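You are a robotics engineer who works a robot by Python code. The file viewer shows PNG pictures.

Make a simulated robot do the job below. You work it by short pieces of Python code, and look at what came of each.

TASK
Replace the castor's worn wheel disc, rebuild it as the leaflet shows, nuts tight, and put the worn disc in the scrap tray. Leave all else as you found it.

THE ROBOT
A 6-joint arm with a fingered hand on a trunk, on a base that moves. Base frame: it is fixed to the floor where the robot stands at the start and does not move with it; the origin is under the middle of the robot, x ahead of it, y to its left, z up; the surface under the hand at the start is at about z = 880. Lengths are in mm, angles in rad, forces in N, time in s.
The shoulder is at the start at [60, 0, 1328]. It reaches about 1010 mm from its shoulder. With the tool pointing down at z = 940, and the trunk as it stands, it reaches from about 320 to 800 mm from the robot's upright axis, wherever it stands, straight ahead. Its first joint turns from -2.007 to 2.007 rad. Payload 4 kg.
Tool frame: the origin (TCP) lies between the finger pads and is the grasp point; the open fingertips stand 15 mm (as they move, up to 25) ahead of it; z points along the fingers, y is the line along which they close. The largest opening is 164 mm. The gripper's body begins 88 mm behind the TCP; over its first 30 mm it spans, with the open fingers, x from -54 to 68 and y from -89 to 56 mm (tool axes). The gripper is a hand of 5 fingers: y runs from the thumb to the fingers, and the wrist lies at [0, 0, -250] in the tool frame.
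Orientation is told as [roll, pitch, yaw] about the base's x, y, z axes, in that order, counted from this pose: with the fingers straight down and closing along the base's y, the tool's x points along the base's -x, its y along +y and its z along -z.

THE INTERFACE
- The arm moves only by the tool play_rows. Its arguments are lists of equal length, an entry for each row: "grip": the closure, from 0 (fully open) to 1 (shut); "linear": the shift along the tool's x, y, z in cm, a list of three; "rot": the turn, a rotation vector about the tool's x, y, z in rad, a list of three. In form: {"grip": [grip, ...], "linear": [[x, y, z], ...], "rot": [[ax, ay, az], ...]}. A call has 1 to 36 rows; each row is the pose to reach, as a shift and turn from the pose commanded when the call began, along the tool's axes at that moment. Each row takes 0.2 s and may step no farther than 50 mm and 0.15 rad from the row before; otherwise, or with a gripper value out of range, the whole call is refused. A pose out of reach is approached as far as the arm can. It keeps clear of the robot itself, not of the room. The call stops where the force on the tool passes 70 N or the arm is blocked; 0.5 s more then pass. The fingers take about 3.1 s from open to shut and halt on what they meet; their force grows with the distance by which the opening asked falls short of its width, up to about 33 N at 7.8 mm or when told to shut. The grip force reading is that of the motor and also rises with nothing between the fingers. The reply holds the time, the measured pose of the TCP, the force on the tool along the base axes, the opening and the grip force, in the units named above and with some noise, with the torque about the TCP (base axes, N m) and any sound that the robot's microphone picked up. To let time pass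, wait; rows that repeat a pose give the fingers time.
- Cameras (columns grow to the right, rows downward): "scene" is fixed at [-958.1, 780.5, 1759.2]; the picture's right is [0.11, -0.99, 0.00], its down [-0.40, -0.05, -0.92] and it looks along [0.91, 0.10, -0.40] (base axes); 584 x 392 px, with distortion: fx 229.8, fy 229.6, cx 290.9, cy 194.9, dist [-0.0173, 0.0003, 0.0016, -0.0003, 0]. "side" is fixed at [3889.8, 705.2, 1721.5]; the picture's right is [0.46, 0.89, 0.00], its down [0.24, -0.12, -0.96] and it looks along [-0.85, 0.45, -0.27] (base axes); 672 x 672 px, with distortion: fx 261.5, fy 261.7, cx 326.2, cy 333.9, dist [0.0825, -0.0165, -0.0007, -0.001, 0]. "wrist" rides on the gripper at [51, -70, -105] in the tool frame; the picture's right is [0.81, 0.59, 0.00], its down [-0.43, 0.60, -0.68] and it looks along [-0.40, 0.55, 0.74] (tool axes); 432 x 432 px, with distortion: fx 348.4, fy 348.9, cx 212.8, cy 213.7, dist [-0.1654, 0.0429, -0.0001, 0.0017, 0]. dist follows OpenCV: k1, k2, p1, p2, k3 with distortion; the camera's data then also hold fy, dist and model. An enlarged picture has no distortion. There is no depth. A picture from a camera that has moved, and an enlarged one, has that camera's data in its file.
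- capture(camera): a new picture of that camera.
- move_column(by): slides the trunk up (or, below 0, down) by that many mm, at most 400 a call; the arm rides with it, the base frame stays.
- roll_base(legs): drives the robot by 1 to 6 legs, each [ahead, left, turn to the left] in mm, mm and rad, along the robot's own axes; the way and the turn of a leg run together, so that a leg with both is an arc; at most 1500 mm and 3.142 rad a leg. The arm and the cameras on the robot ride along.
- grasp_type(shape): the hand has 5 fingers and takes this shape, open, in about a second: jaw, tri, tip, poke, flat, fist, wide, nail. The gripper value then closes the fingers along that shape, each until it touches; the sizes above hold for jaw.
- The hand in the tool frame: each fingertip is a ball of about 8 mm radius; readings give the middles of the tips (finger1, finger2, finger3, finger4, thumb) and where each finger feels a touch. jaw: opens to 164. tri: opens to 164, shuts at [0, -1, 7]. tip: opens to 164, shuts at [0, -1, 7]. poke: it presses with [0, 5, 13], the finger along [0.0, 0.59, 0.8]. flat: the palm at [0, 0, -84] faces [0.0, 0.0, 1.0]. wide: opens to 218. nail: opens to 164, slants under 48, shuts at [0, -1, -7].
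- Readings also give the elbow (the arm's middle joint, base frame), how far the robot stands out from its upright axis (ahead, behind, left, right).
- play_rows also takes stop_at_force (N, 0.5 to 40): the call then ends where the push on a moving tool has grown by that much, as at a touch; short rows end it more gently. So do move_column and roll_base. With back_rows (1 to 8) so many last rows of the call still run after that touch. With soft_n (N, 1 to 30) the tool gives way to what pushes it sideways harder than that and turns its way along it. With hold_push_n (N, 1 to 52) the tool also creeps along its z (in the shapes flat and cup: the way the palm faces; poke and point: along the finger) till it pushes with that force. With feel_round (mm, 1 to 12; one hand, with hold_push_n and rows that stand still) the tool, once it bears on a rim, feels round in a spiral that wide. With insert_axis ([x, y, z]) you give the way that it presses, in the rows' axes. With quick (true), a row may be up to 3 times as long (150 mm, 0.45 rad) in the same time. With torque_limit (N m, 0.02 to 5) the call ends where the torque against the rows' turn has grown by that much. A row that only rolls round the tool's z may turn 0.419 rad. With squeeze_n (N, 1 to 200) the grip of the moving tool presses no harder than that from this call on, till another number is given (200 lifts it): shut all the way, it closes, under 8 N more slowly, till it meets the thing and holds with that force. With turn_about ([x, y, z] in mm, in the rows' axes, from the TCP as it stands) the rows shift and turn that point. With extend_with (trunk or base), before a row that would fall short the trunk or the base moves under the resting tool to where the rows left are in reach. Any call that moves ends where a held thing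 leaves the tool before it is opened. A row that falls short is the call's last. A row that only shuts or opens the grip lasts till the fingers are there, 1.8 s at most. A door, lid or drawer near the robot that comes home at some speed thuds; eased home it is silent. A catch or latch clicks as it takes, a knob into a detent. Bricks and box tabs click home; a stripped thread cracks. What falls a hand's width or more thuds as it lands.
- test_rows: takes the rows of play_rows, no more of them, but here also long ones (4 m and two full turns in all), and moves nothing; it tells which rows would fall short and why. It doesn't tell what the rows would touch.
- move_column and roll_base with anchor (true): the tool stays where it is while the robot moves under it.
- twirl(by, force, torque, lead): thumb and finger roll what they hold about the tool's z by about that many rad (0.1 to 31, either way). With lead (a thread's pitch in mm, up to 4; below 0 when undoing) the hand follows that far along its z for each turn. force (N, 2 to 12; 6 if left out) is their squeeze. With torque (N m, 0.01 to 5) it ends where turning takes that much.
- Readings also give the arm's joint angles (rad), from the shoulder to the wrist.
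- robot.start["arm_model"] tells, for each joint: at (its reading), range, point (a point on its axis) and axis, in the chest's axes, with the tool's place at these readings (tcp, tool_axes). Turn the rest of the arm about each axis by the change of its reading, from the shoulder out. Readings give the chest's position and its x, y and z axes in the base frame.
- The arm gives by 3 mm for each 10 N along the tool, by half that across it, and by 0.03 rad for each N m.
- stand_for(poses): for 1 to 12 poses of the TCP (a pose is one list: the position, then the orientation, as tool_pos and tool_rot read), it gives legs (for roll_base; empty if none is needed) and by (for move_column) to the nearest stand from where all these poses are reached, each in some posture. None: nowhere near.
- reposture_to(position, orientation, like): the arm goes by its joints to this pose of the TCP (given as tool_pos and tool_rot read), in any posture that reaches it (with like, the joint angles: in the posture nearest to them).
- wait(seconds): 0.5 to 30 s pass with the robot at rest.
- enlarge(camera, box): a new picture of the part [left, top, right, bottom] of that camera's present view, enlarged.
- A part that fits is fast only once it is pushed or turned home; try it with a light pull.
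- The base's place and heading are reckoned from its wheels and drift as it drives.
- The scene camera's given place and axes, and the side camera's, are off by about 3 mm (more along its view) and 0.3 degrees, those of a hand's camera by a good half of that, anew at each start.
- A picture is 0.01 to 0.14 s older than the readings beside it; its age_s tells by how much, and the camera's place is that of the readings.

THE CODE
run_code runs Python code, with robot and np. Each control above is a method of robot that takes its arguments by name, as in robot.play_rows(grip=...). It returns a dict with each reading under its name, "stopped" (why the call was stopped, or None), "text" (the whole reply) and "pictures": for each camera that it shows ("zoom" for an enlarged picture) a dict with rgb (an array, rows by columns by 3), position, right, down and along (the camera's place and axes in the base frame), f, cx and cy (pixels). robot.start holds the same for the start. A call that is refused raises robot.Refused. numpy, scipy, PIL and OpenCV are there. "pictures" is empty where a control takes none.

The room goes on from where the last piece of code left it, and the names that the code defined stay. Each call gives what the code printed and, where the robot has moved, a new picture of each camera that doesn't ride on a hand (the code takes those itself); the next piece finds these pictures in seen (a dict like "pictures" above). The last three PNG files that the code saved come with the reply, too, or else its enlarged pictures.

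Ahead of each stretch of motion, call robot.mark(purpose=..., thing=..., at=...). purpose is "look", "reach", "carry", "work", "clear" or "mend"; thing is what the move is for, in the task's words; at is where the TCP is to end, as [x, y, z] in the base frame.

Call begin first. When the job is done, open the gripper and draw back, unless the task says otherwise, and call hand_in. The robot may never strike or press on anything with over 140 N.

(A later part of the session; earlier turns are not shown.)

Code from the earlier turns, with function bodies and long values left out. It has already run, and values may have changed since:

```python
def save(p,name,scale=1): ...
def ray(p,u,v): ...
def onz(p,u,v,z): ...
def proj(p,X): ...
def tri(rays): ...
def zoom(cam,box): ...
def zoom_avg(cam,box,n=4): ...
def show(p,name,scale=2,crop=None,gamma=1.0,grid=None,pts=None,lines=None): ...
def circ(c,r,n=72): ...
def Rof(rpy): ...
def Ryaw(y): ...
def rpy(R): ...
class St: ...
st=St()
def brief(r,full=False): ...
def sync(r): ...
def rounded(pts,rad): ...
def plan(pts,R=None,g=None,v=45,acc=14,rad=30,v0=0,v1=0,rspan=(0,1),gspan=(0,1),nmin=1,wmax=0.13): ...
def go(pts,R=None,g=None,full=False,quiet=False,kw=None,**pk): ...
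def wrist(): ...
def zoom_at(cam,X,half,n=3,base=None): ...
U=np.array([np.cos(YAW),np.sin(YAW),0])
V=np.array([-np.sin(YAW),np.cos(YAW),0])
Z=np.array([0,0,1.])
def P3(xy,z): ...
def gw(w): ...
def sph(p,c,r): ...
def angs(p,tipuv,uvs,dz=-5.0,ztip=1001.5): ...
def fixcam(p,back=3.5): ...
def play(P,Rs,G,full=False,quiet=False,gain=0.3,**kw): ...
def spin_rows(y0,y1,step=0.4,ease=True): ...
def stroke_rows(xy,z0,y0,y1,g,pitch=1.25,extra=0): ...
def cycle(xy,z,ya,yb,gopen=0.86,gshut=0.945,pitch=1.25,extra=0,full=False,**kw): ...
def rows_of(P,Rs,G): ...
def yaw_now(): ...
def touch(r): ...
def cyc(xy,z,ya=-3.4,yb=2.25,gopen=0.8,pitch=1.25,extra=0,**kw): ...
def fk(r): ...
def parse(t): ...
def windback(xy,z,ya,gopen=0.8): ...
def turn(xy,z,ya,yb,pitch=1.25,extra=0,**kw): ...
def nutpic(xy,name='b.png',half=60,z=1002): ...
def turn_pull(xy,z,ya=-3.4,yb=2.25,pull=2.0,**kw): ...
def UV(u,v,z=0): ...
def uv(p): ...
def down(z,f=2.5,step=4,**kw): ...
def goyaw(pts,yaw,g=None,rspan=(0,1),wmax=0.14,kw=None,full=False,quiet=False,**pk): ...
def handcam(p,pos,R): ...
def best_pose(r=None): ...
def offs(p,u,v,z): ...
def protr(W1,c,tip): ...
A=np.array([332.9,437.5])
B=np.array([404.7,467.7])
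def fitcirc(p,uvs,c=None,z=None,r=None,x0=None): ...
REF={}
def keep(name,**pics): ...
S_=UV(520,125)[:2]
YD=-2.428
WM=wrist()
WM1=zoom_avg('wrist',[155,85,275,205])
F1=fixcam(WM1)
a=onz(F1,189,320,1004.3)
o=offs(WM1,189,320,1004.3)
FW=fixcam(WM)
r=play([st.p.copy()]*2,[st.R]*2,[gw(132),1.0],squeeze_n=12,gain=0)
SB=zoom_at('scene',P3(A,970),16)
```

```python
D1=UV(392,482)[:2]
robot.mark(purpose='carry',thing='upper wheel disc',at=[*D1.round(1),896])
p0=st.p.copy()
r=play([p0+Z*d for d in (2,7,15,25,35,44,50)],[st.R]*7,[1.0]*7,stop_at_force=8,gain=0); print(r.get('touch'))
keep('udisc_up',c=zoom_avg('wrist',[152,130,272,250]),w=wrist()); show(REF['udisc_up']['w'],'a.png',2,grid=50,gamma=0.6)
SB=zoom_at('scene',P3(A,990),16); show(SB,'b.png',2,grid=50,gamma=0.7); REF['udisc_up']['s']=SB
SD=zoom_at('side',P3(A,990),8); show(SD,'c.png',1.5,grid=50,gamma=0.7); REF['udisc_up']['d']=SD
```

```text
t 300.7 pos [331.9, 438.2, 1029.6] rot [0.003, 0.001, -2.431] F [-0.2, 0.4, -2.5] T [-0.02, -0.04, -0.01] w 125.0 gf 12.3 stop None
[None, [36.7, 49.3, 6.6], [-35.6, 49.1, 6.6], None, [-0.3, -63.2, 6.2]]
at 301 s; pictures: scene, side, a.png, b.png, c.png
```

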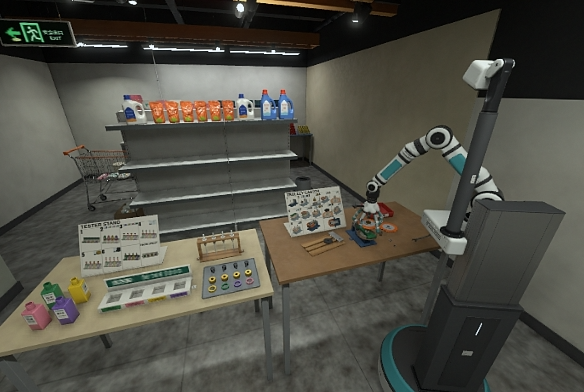

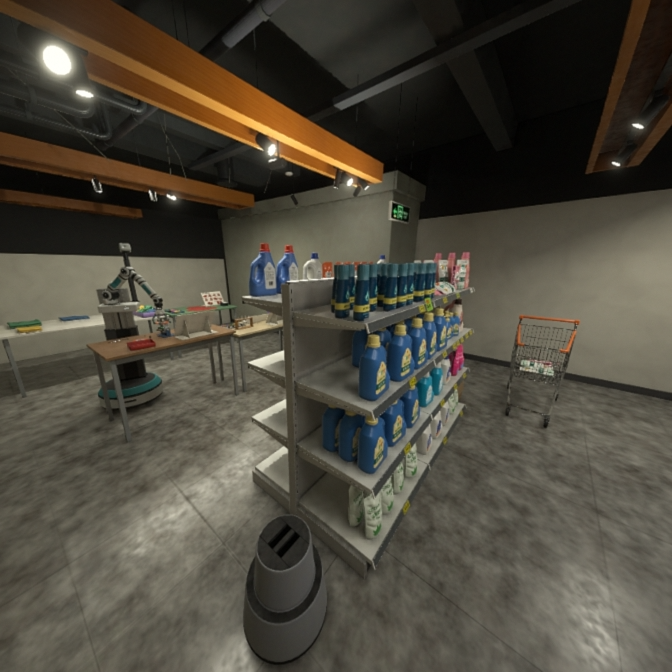

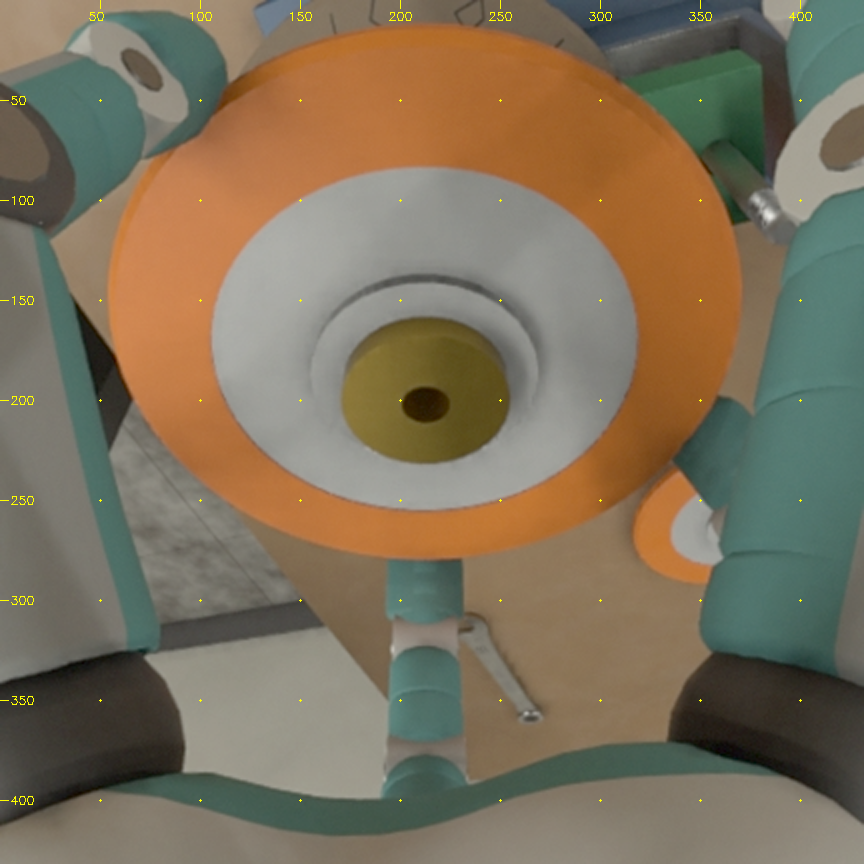

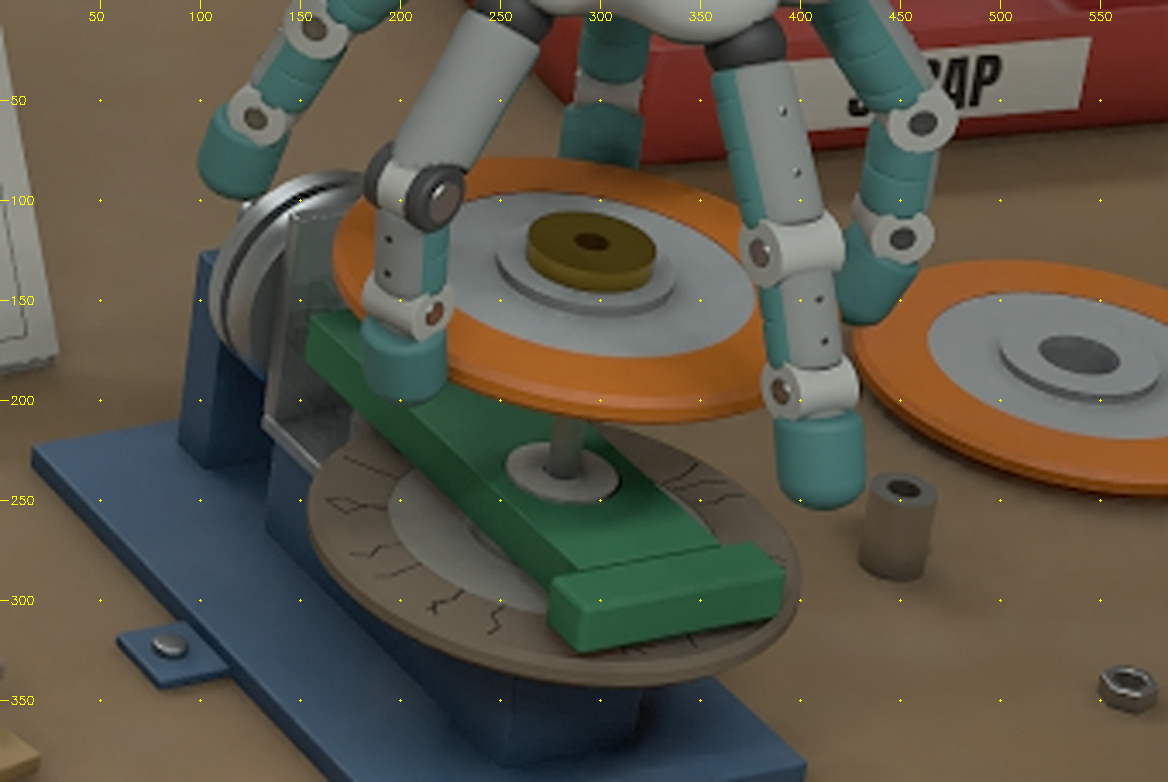

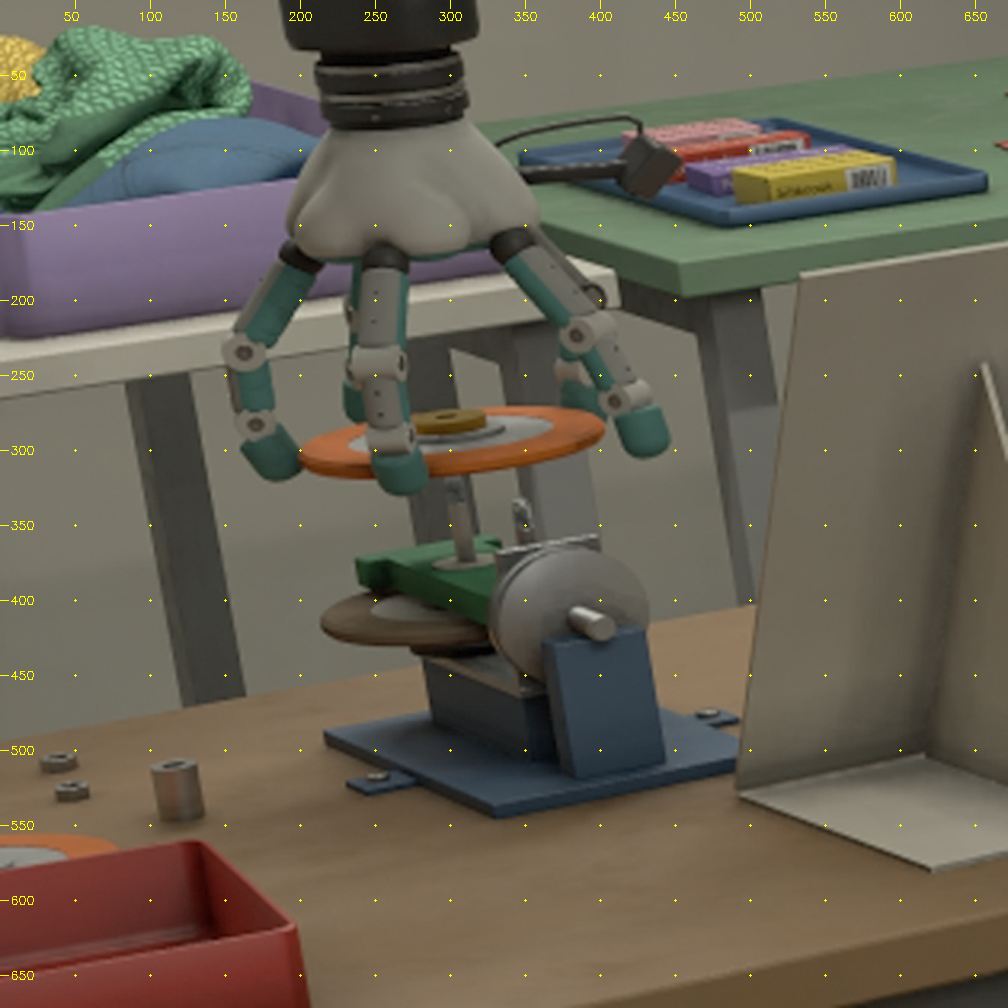

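```python
D1=UV(388,482)[:2]
r=goyaw([P3(st.p,1050),P3(D1,1046),P3(D1,906)],-2.1,rad=[15,55],v=34,acc=8,v1=3,rspan=(0.15,0.85)); print(r.get('touch'))
r=down(888,3,2.5); print(r.get('touch'),fk(r),st.p,r['fingertips'])
keep('udisc_rest',w=wrist())
SB=zoom_at('scene',P3(D1,900),20); show(SB,'b.png',2,grid=50,gamma=0.7)
SC=zoom_at('scene',P3(A,965)+20*U,14); show(SC,'c.png',2,grid=50,gamma=0.7)
show(REF['udisc_rest']['w'],'a.png',2,grid=50,gamma=0.6)
```

```text
t 304.3 pos [169.9, 595.4, 907.9] rot [-0.002, 0.007, -2.103] F [-0.3, 0.3, -1.7] T [0.01, 0.0, 0.03] w 125.0 gf 11.7 stop None
[None, [35.4, 49.0, 7.3], [-35.5, 48.8, 7.0], None, [-0.7, -63.2, 7.1]]
t 306.1 pos [169.0, 597.2, 895.3] rot [-0.001, 0.007, -2.103] F [0.9, -1.2, -1.9] T [-0.01, -0.02, 0.0] w 125.0 gf 12.2 stop stopped in row 7: the force on the tool changed by as much as was asked; the commanded pose now lies on the row's line, as far along as the tool got
[None, [34.6, 48.5, 6.9], [-35.4, 48.7, 7.6], None, [-0.6, -62.4, 7.0]] [166.4385869  594.66393833 895.96783518] [169.67202468 595.04571593 895.3125    ] [[89.1, -29.0, 4.3], [39.3, 52.9, 7.1], [-38.9, 53.2, 6.9], [-92.7, -29.6, 4.7], [-0.2, -66.8, 7.6]]
at 306 s; pictures: scene, side, b.png, c.png, a.png
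```

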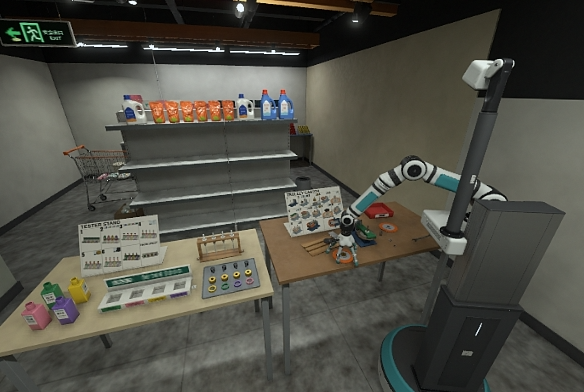

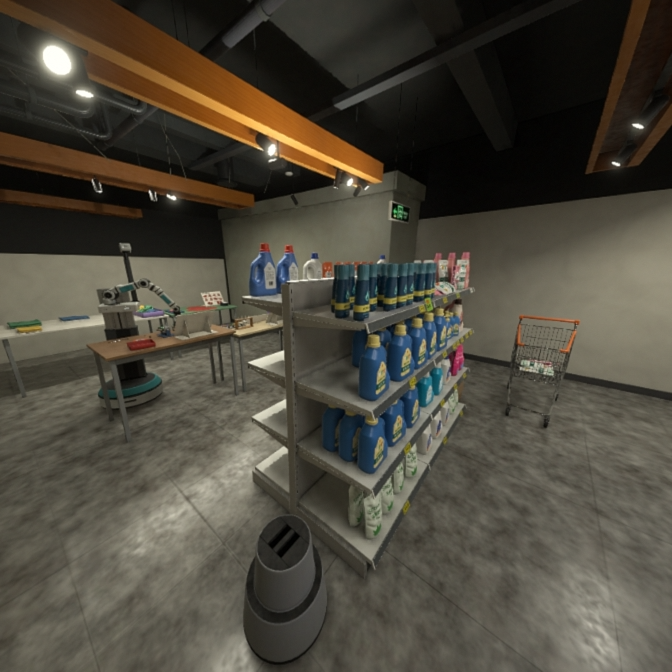

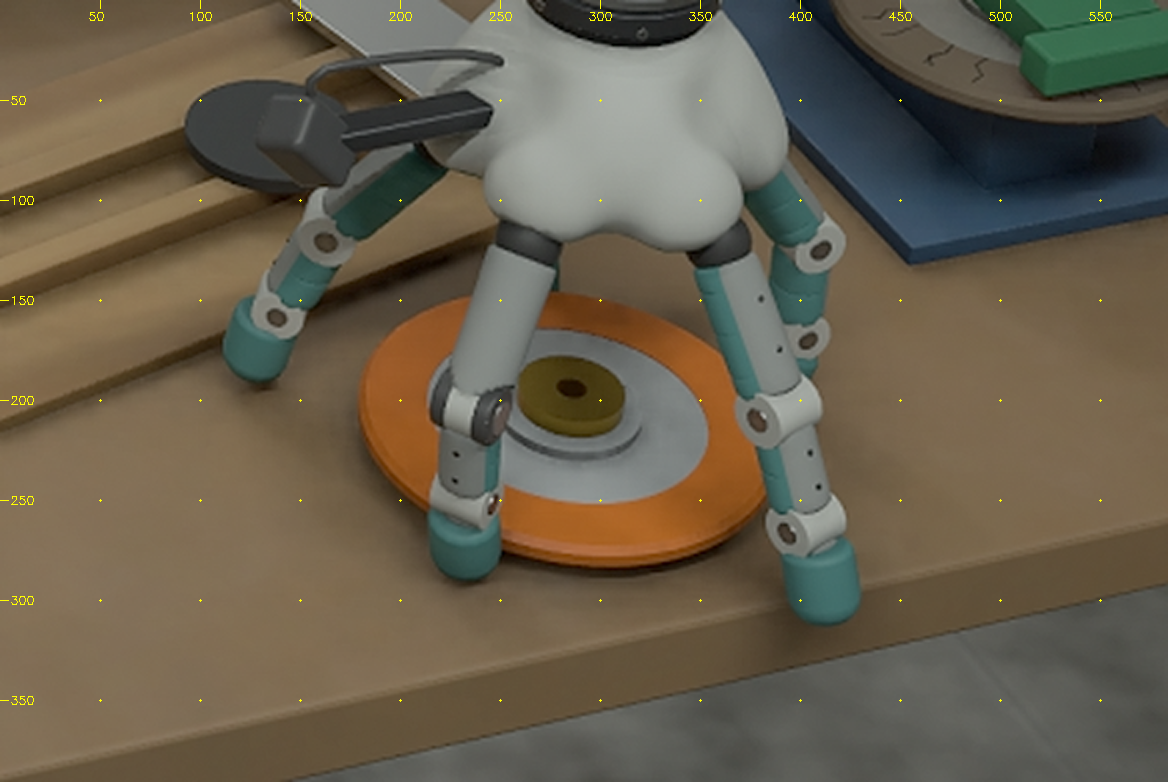

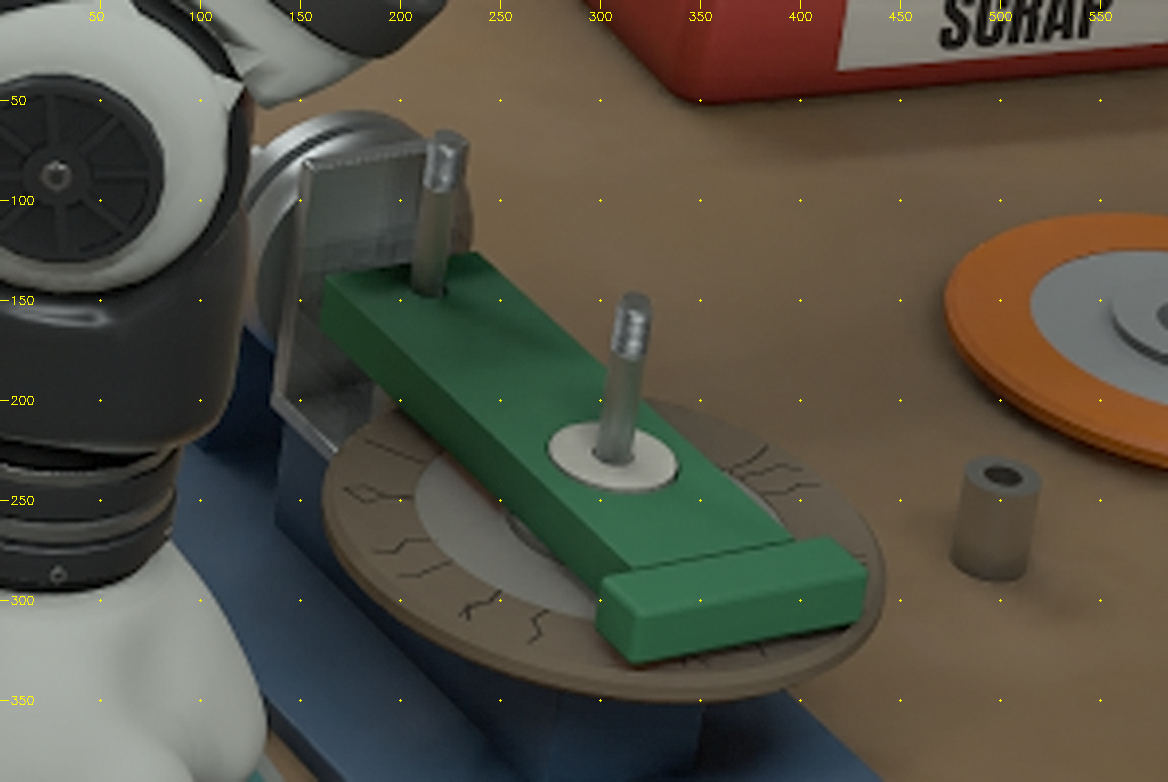

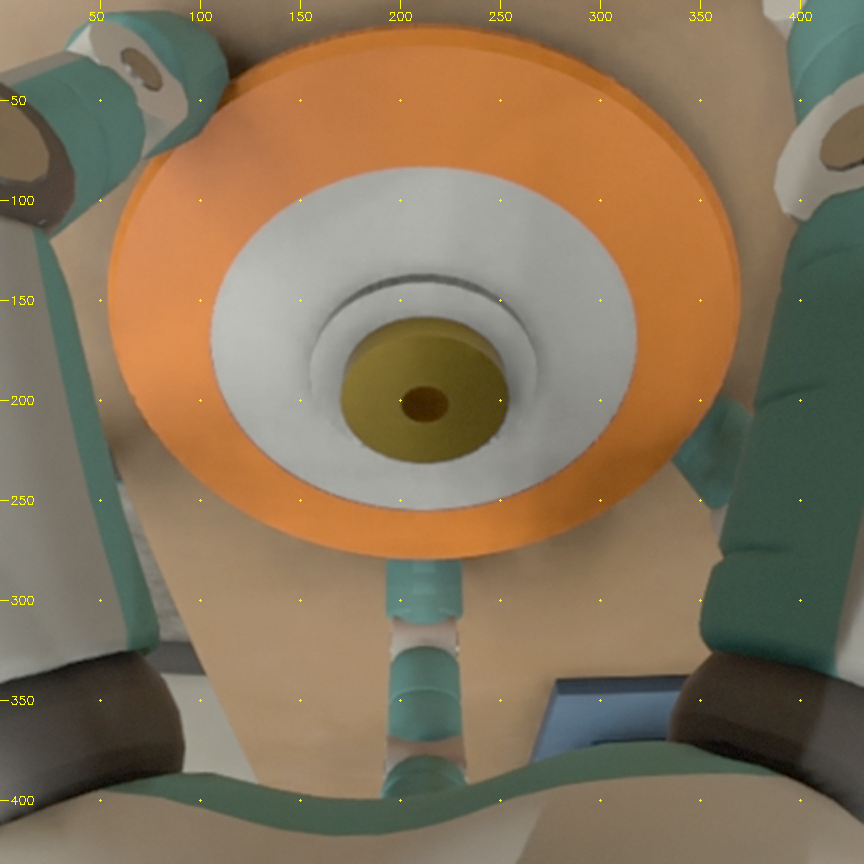

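```python
robot.mark(purpose='clear',thing='upper wheel disc',at=[*D1.round(1),960])
r=play([st.p-0.5*Z,st.p-0.5*Z],[st.R]*2,[1.0,gw(142)],gain=0)
keep('udisc_rest_open',w=wrist())
GL=P3(A,0)-3*U-2.8*V; YL=0.4-np.pi+0.07
robot.mark(purpose='reach',thing='green lever',at=[*GL[:2].round(1),966])
r=goyaw([P3(st.p,1055),P3(GL,1060),P3(GL,1020)],YL,g=gw(62),rad=[70,30],gspan=(0.15,0.7),v=38,acc=9,full=True)
WN=wrist(); show(fixcam(WN),'a.png',2,grid=50,gamma=0.6,pts=[P3(A,1004.3),P3(B,1004.3)])
WN_1=zoom_avg('wrist',[150,50,290,190]); show(WN_1,'b.png',2,grid=50,gamma=0.6)
show(REF['udisc_rest_open']['w'],'c.png',2,grid=50,gamma=0.6)
```

```text
t 307.8 pos [168.9, 597.0, 896.3] rot [-0.002, 0.007, -2.103] F [0.0, 0.0, -1.2] T [0.04, -0.01, -0.02] w 143.6 gf 0.1 stop None
t: 311.3
tool_pos: [331.0, 433.6, 1021.2]
tool_rot: [0.0, -0.003, -2.669]
ft_force: [0.6, 0.0, -0.5]
ft_torque: [0.0, 0.02, -0.02]
width: 60.9
grasp_force: 0.1
shape: tri
fingertips: [[112.6, -36.3, -11.4], [23.4, 32.8, 7.6], [-23.0, 32.2, 6.3], [-112.7, -36.9, -10.3], [0.4, -38.6, 6.6]]
joint angles: [-1.011, 0.658, 0.0, 1.88, 0.003, 0.602, 2.105]
elbow: [189.4, 209.1, 1582.8]
joints allow a turn about the tool's z of: [0.873, -5.061]
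trunk travel left (down, up): [-856.0, 134.0]
robot x, y, heading: [2.8, -1.3, 0.004]
stands out: [428.0, 308.0, 549.0, 308.0]
chest position: [1.3, 4.6, 1327.7]
chest axes: [[1.0, 0.0, -0.0008], [0.0, 1.0, -0.0026], [0.0008, 0.0026, 1.0]]
at 311 s; pictures: scene, side, a.png, b.png, c.png
```

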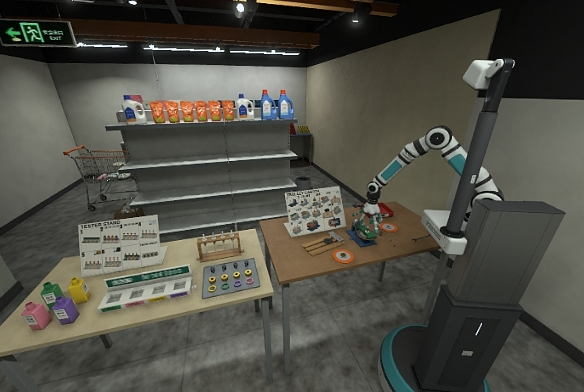

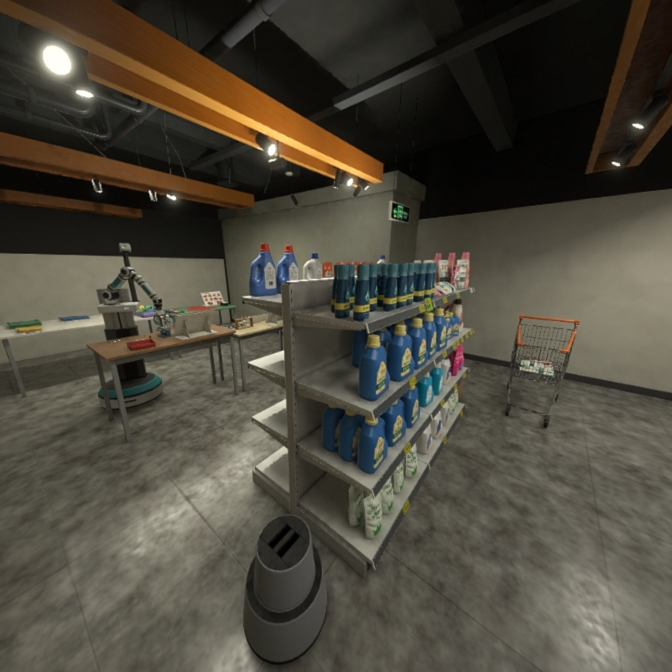

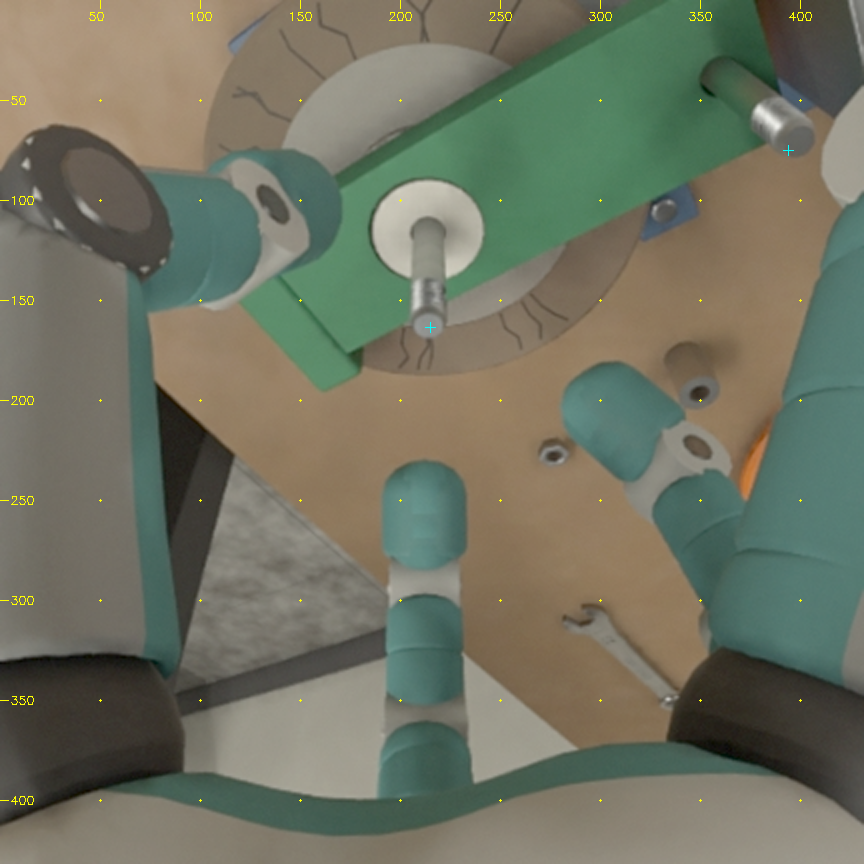

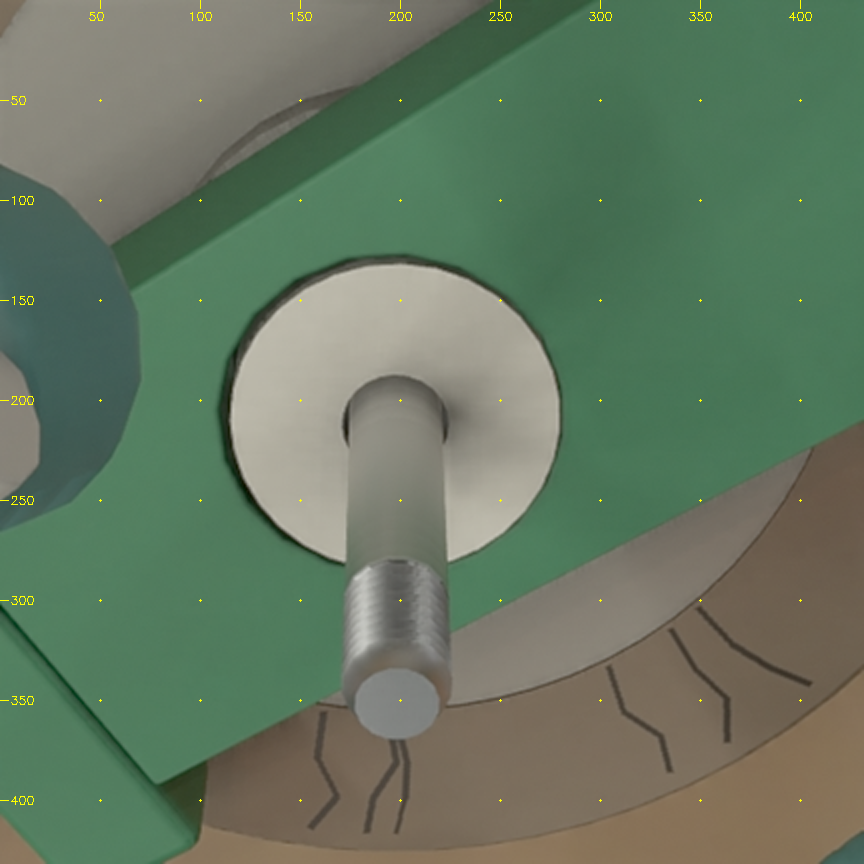

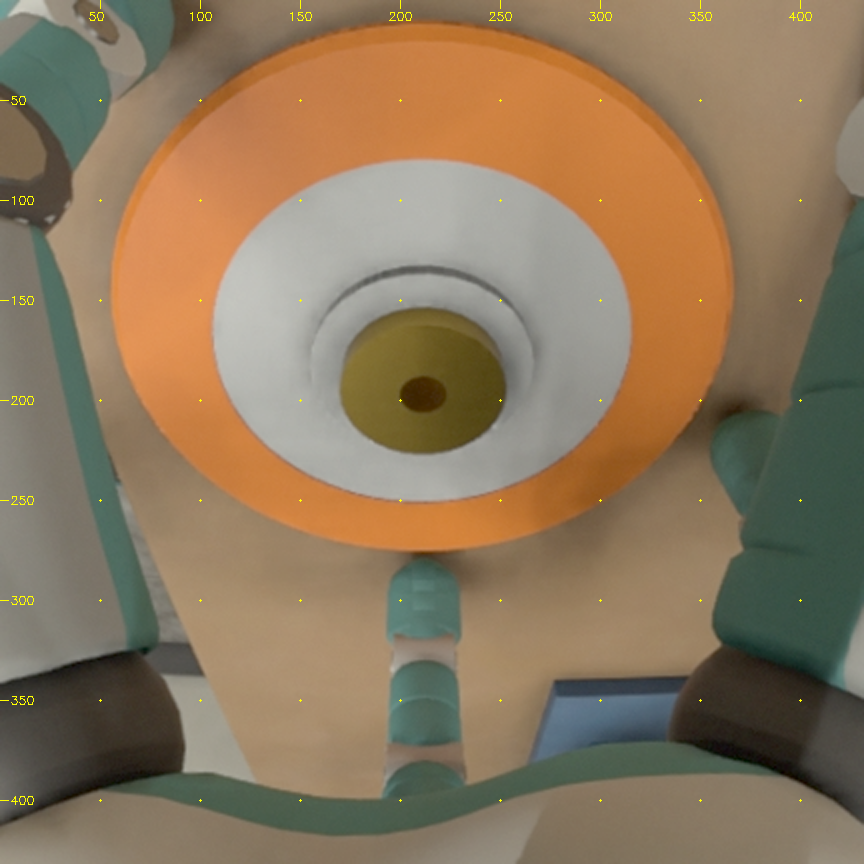

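```python
F1=fixcam(WN_1); a=onz(F1,198.5,351.5,1004.3); o=offs(WN_1,198.5,351.5,1004.3); print(a,o,uv([*o,0]),best_pose()[0],st.p)
c=fitcirc(F1,[(114.5,208),(140,152),(197,132),(255,152),(279.5,208),(255,264),(140,264)],c=a[:2]); print('spacer',c); zl=c[1]
print('hole',fitcirc(F1,[(109.5,208),(137,148),(197,127),(257,149),(281,208),(256,265),(136,267)],z=zl))
for q in [(68,145),(297,0),(78,392),(431,211),(0,302)]: print(uv(onz(F1,*q,zl))-uv(a))
print('bottom edge',[ (z,uv(onz(F1,150,62,z))-uv(a)) for z in (944,948,952)])
print('worn grey',fitcirc(fixcam(WN),[(141,75),(165,38),(215,21.5),(255,32),(283,122),(250,155),(228,163)],c=a[:2]))
print('worn rim',fitcirc(fixcam(WN),[(102,75),(110,38),(190,186),(230,187),(280,167),(310,130),(320,105)],c=a[:2]))
want=(3*U+2.8*V)[:2]
GLc=st.p[:2]+0.85*(o-want); print(GLc)
r=go([P3(GLc,965.5)],acc=8,kw=dict(gain=0)); print(r.get('touch'),fk(r))
r=play([st.p.copy()]*2,[st.R]*2,[0.74,1.0],squeeze_n=14,gain=0); print(r.get('touch'),r['fingertips'])
keep('lever_seated',c=zoom_avg('wrist',[152,130,272,250]),w=wrist()); show(REF['lever_seated']['w'],'a.png',2,grid=50,gamma=0.6)
SB=zoom_at('scene',P3(A,970)+30*U,16); show(SB,'c.png',2,grid=50,gamma=0.7)
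```

```text
[ 332.83271323  437.74144961 1004.3       ] [1.11 3.08] [2.2 2.4] [ 330.91236751  434.45113443 1020.99507419] [ 331.15903186  433.70694193 1020.36      ]
spacer (array([332.83, 437.74]), 961.49, 14.55, 0.32)
hole (array([332.33, 437.93]), 961.49, 15.2, 0.22)
[-12.1  21.9]
[31.2 21.8]
[-41.1 -20.5]
[ 34.9 -21.2]
[-41.2   4.2]
bottom edge [(944, array([ 3.1, 21.1])), (948, array([ 4. , 22.2])), (952, array([ 4.9, 23.3]))]
worn grey (array([332.83, 437.74]), 942.24, 43.07, 0.45)
worn rim (array([332.83, 437.74]), 940.99, 63.34, 2.21)
[330.68064198 433.13979999]
t 312.8 pos [330.7, 434.8, 964.0] rot [0.0, -0.003, -2.669] F [-0.5, -0.3, -0.5] T [-0.02, 0.04, 0.02] w 60.9 gf 0.1 stop None
None [329.48971925 434.01894545 965.31014079]
t 314.3 pos [330.9, 434.8, 964.2] rot [0.0, -0.003, -2.669] F [1.0, -1.1, 0.2] T [-0.01, 0.0, 0.0] w 45.8 gf 13.8 stop None
[None, [17.5, 18.6, 5.0], [-15.7, 16.2, 4.7], None, [0.2, -23.0, 6.4]] [[100.0, -33.0, 0.5], [16.7, 24.9, 5.6], [-16.5, 23.2, 5.5], [-100.6, -33.2, -0.3], [-0.3, -28.9, 6.6]]
at 314 s; pictures: scene, side, a.png, c.png
```

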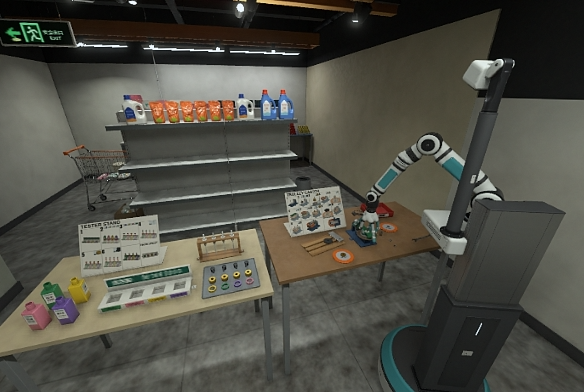

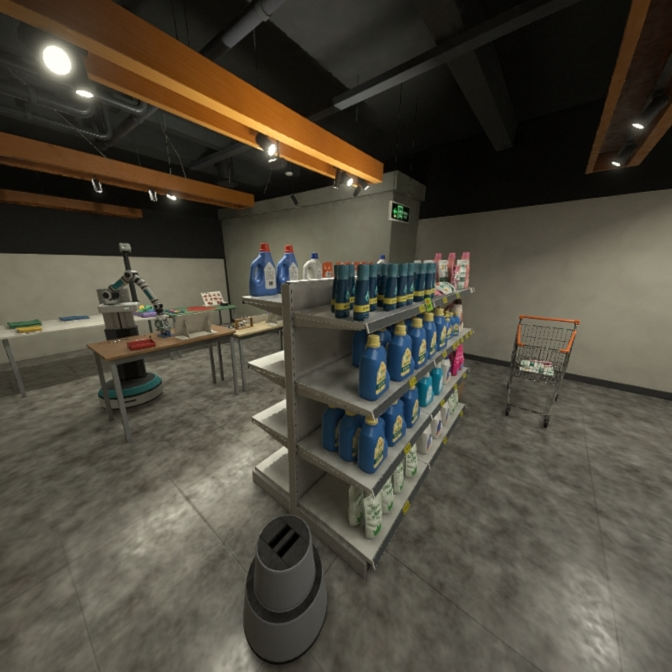

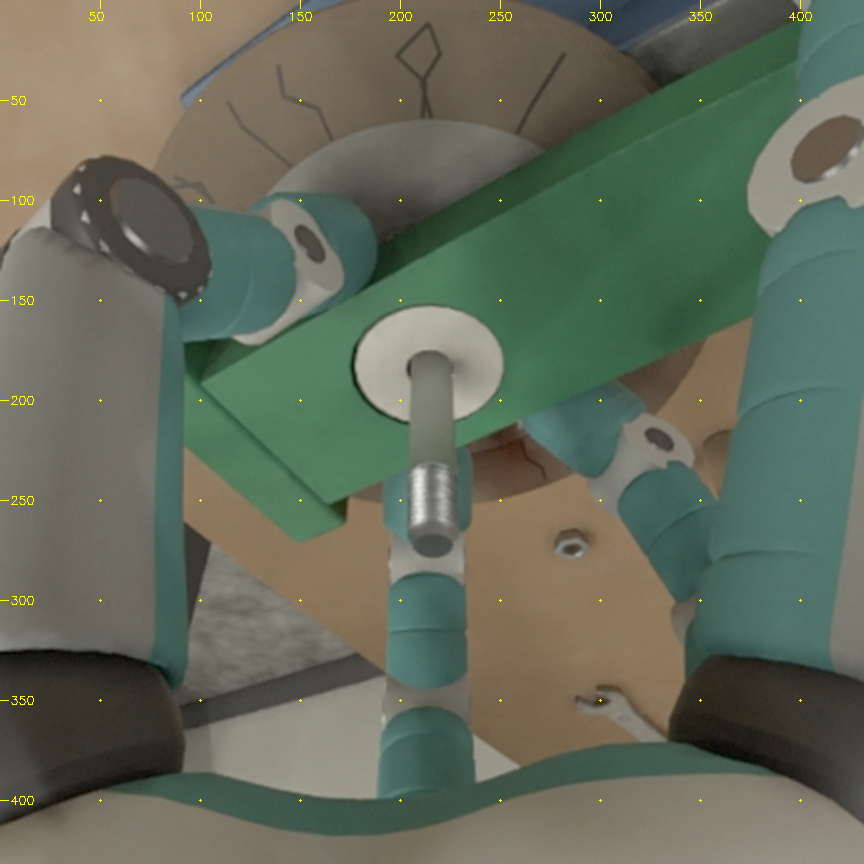

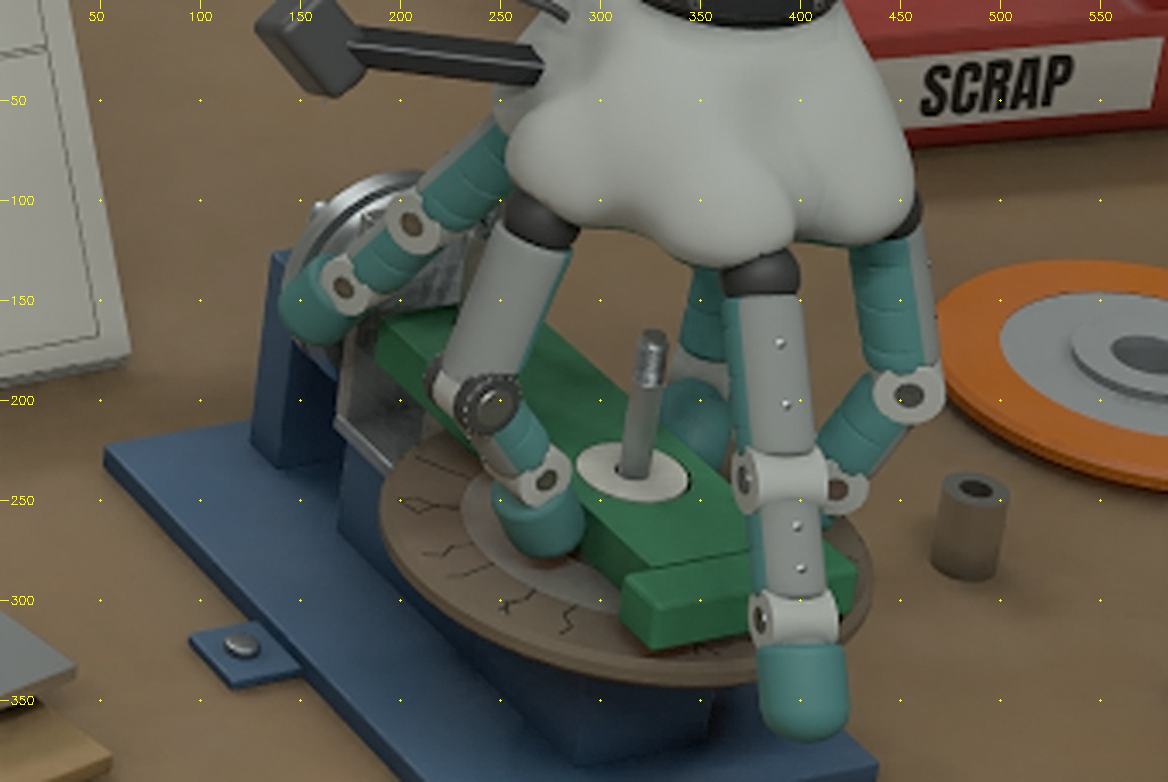

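```python
L1=UV(410,25)[:2]
robot.mark(purpose='carry',thing='green lever',at=[*L1.round(1),897])
p0=st.p.copy()
r=play([p0+Z*d for d in (2,6,11,16,21)],[st.R]*5,[1.0]*5,stop_at_force=8,gain=0); print(r.get('touch'),r['fingertips'])
keep('lever_mid',c=zoom_avg('wrist',[152,130,272,250]),w=wrist()); show(REF['lever_mid']['w'],'a.png',2,grid=50,gamma=0.6)
SB=zoom_at('scene',P3(A,970)+30*U,16); show(SB,'c.png',2,grid=50,gamma=0.7)
```

```text
t 315.7 pos [331.0, 434.5, 986.1] rot [-0.002, -0.003, -2.671] F [1.3, -0.5, -1.2] T [0.04, 0.02, -0.07] w 45.3 gf 13.4 stop None
[None, [17.3, 19.0, 5.5], [-15.0, 17.3, 4.4], None, [-0.6, -24.4, 5.5]] [[90.2, -29.5, 5.0], [17.1, 24.8, 6.3], [-16.4, 21.8, 4.9], [-98.4, -31.8, 1.4], [-0.3, -28.9, 6.6]]
at 316 s; pictures: scene, side, a.png, c.png
```

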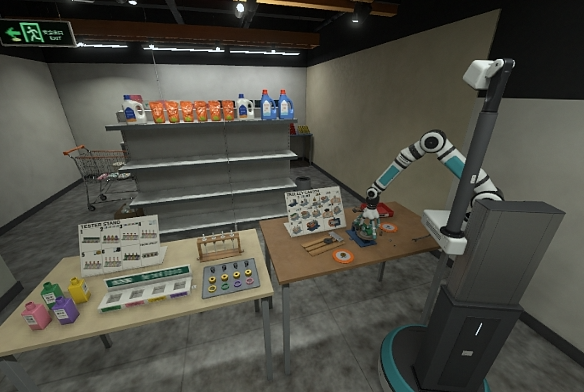

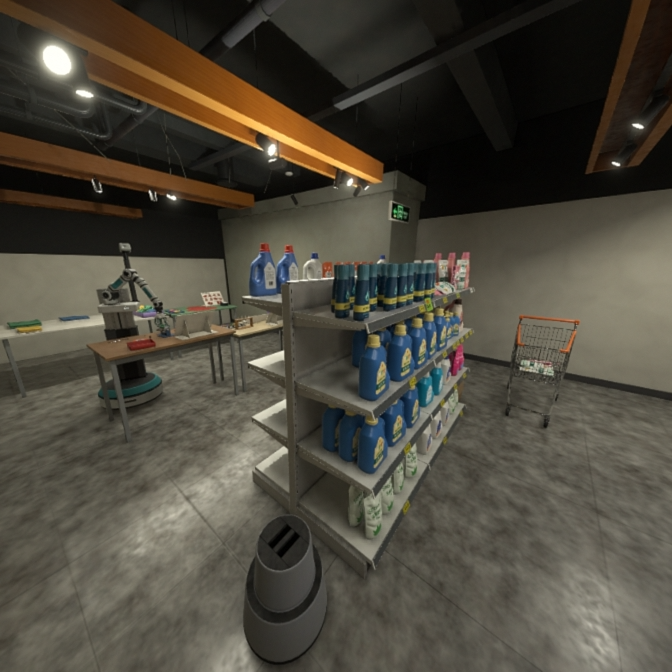

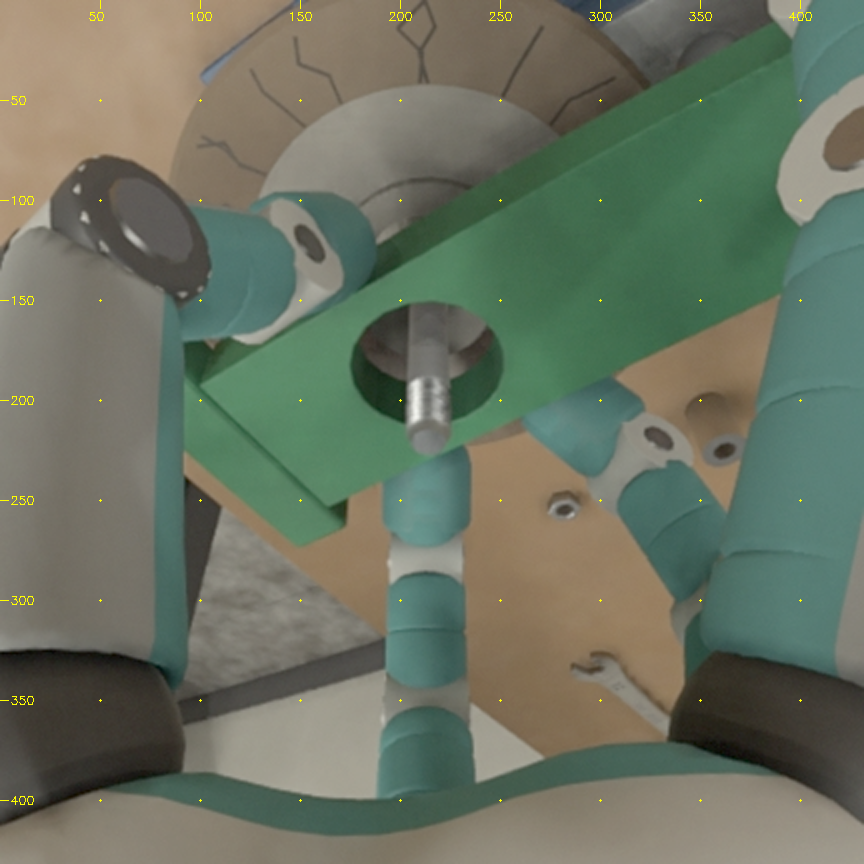

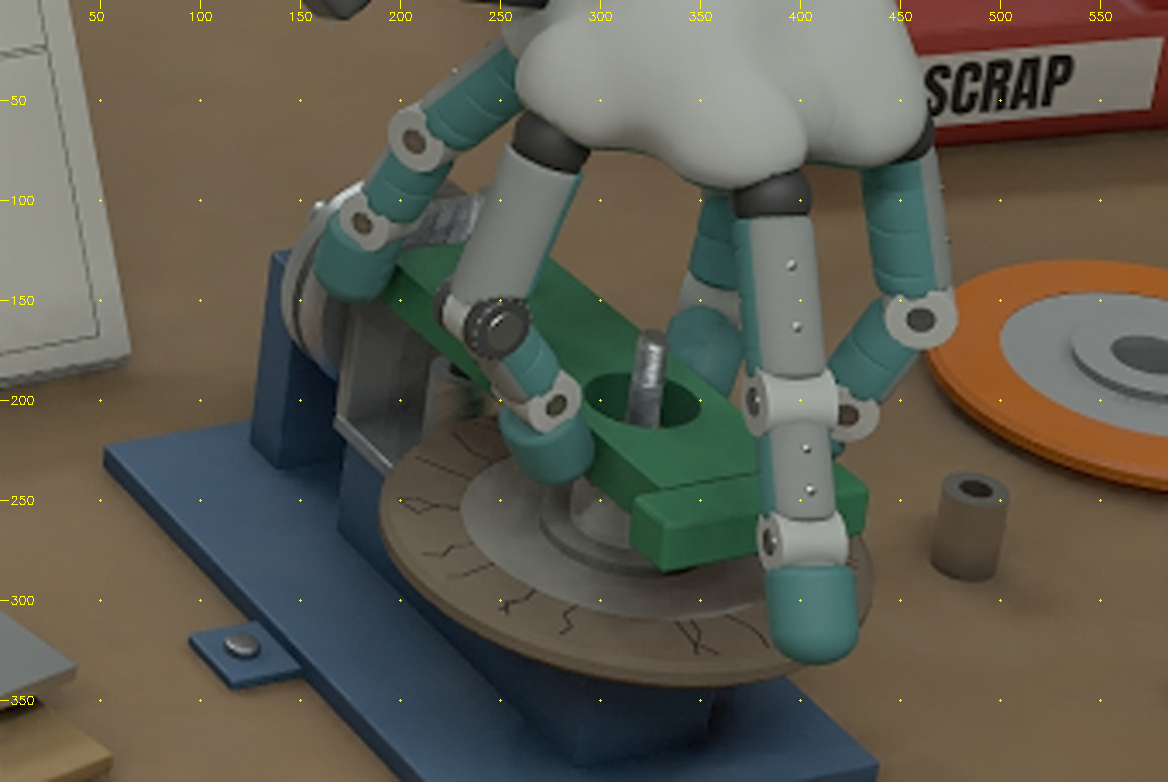

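```python
p0=st.p.copy()
r=play([p0+Z*d for d in (4,13,23,33,41,45)],[st.R]*6,[1.0]*6,stop_at_force=8,gain=0); print(r.get('touch'))
keep('lever_up',c=zoom_avg('wrist',[152,130,272,250]),w=wrist()); show(REF['lever_up']['w'],'a.png',2,grid=50,gamma=0.6)
REF['lever_up']['s']=zoom_at('scene',P3(A,1000)+30*U,16); REF['lever_up']['d']=zoom_at('side',P3(A,1000)+30*U,8); show(REF['lever_up']['d'],'b.png',1.5,grid=50,gamma=0.7)
assert not r['stopped']
r=go([P3(st.p,1052),P3(L1,1046),P3(L1,908)],rad=[15,70],v=36,acc=8,v1=3); print(r.get('touch'))
r=down(888,3,2.5); print(r.get('touch'),fk(r),st.p,r['fingertips'])
keep('lever_rest',w=wrist()); show(REF['lever_rest']['w'],'c.png',2,grid=50,gamma=0.6)
```

```text
t 317.7 pos [331.6, 432.8, 1012.4] rot [0.0, 0.001, -2.672] F [2.7, 0.1, -1.4] T [-0.05, -0.02, -0.13] w 44.7 gf 14.2 stop stopped in row 5: the force on the tool changed by as much as was asked; the commanded pose now lies on the row's line, as far along as the tool got
[None, [18.3, 17.5, 5.9], [-15.0, 16.3, 4.4], None, [0.2, -25.4, 5.8]]
Traceback (most recent call last):
  File "code71", line 6, in <module>
    assert not r['stopped']
           ^^^^^^^^^^^^^^^^
AssertionError
at 318 s; pictures: scene, side, a.png, b.png
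```

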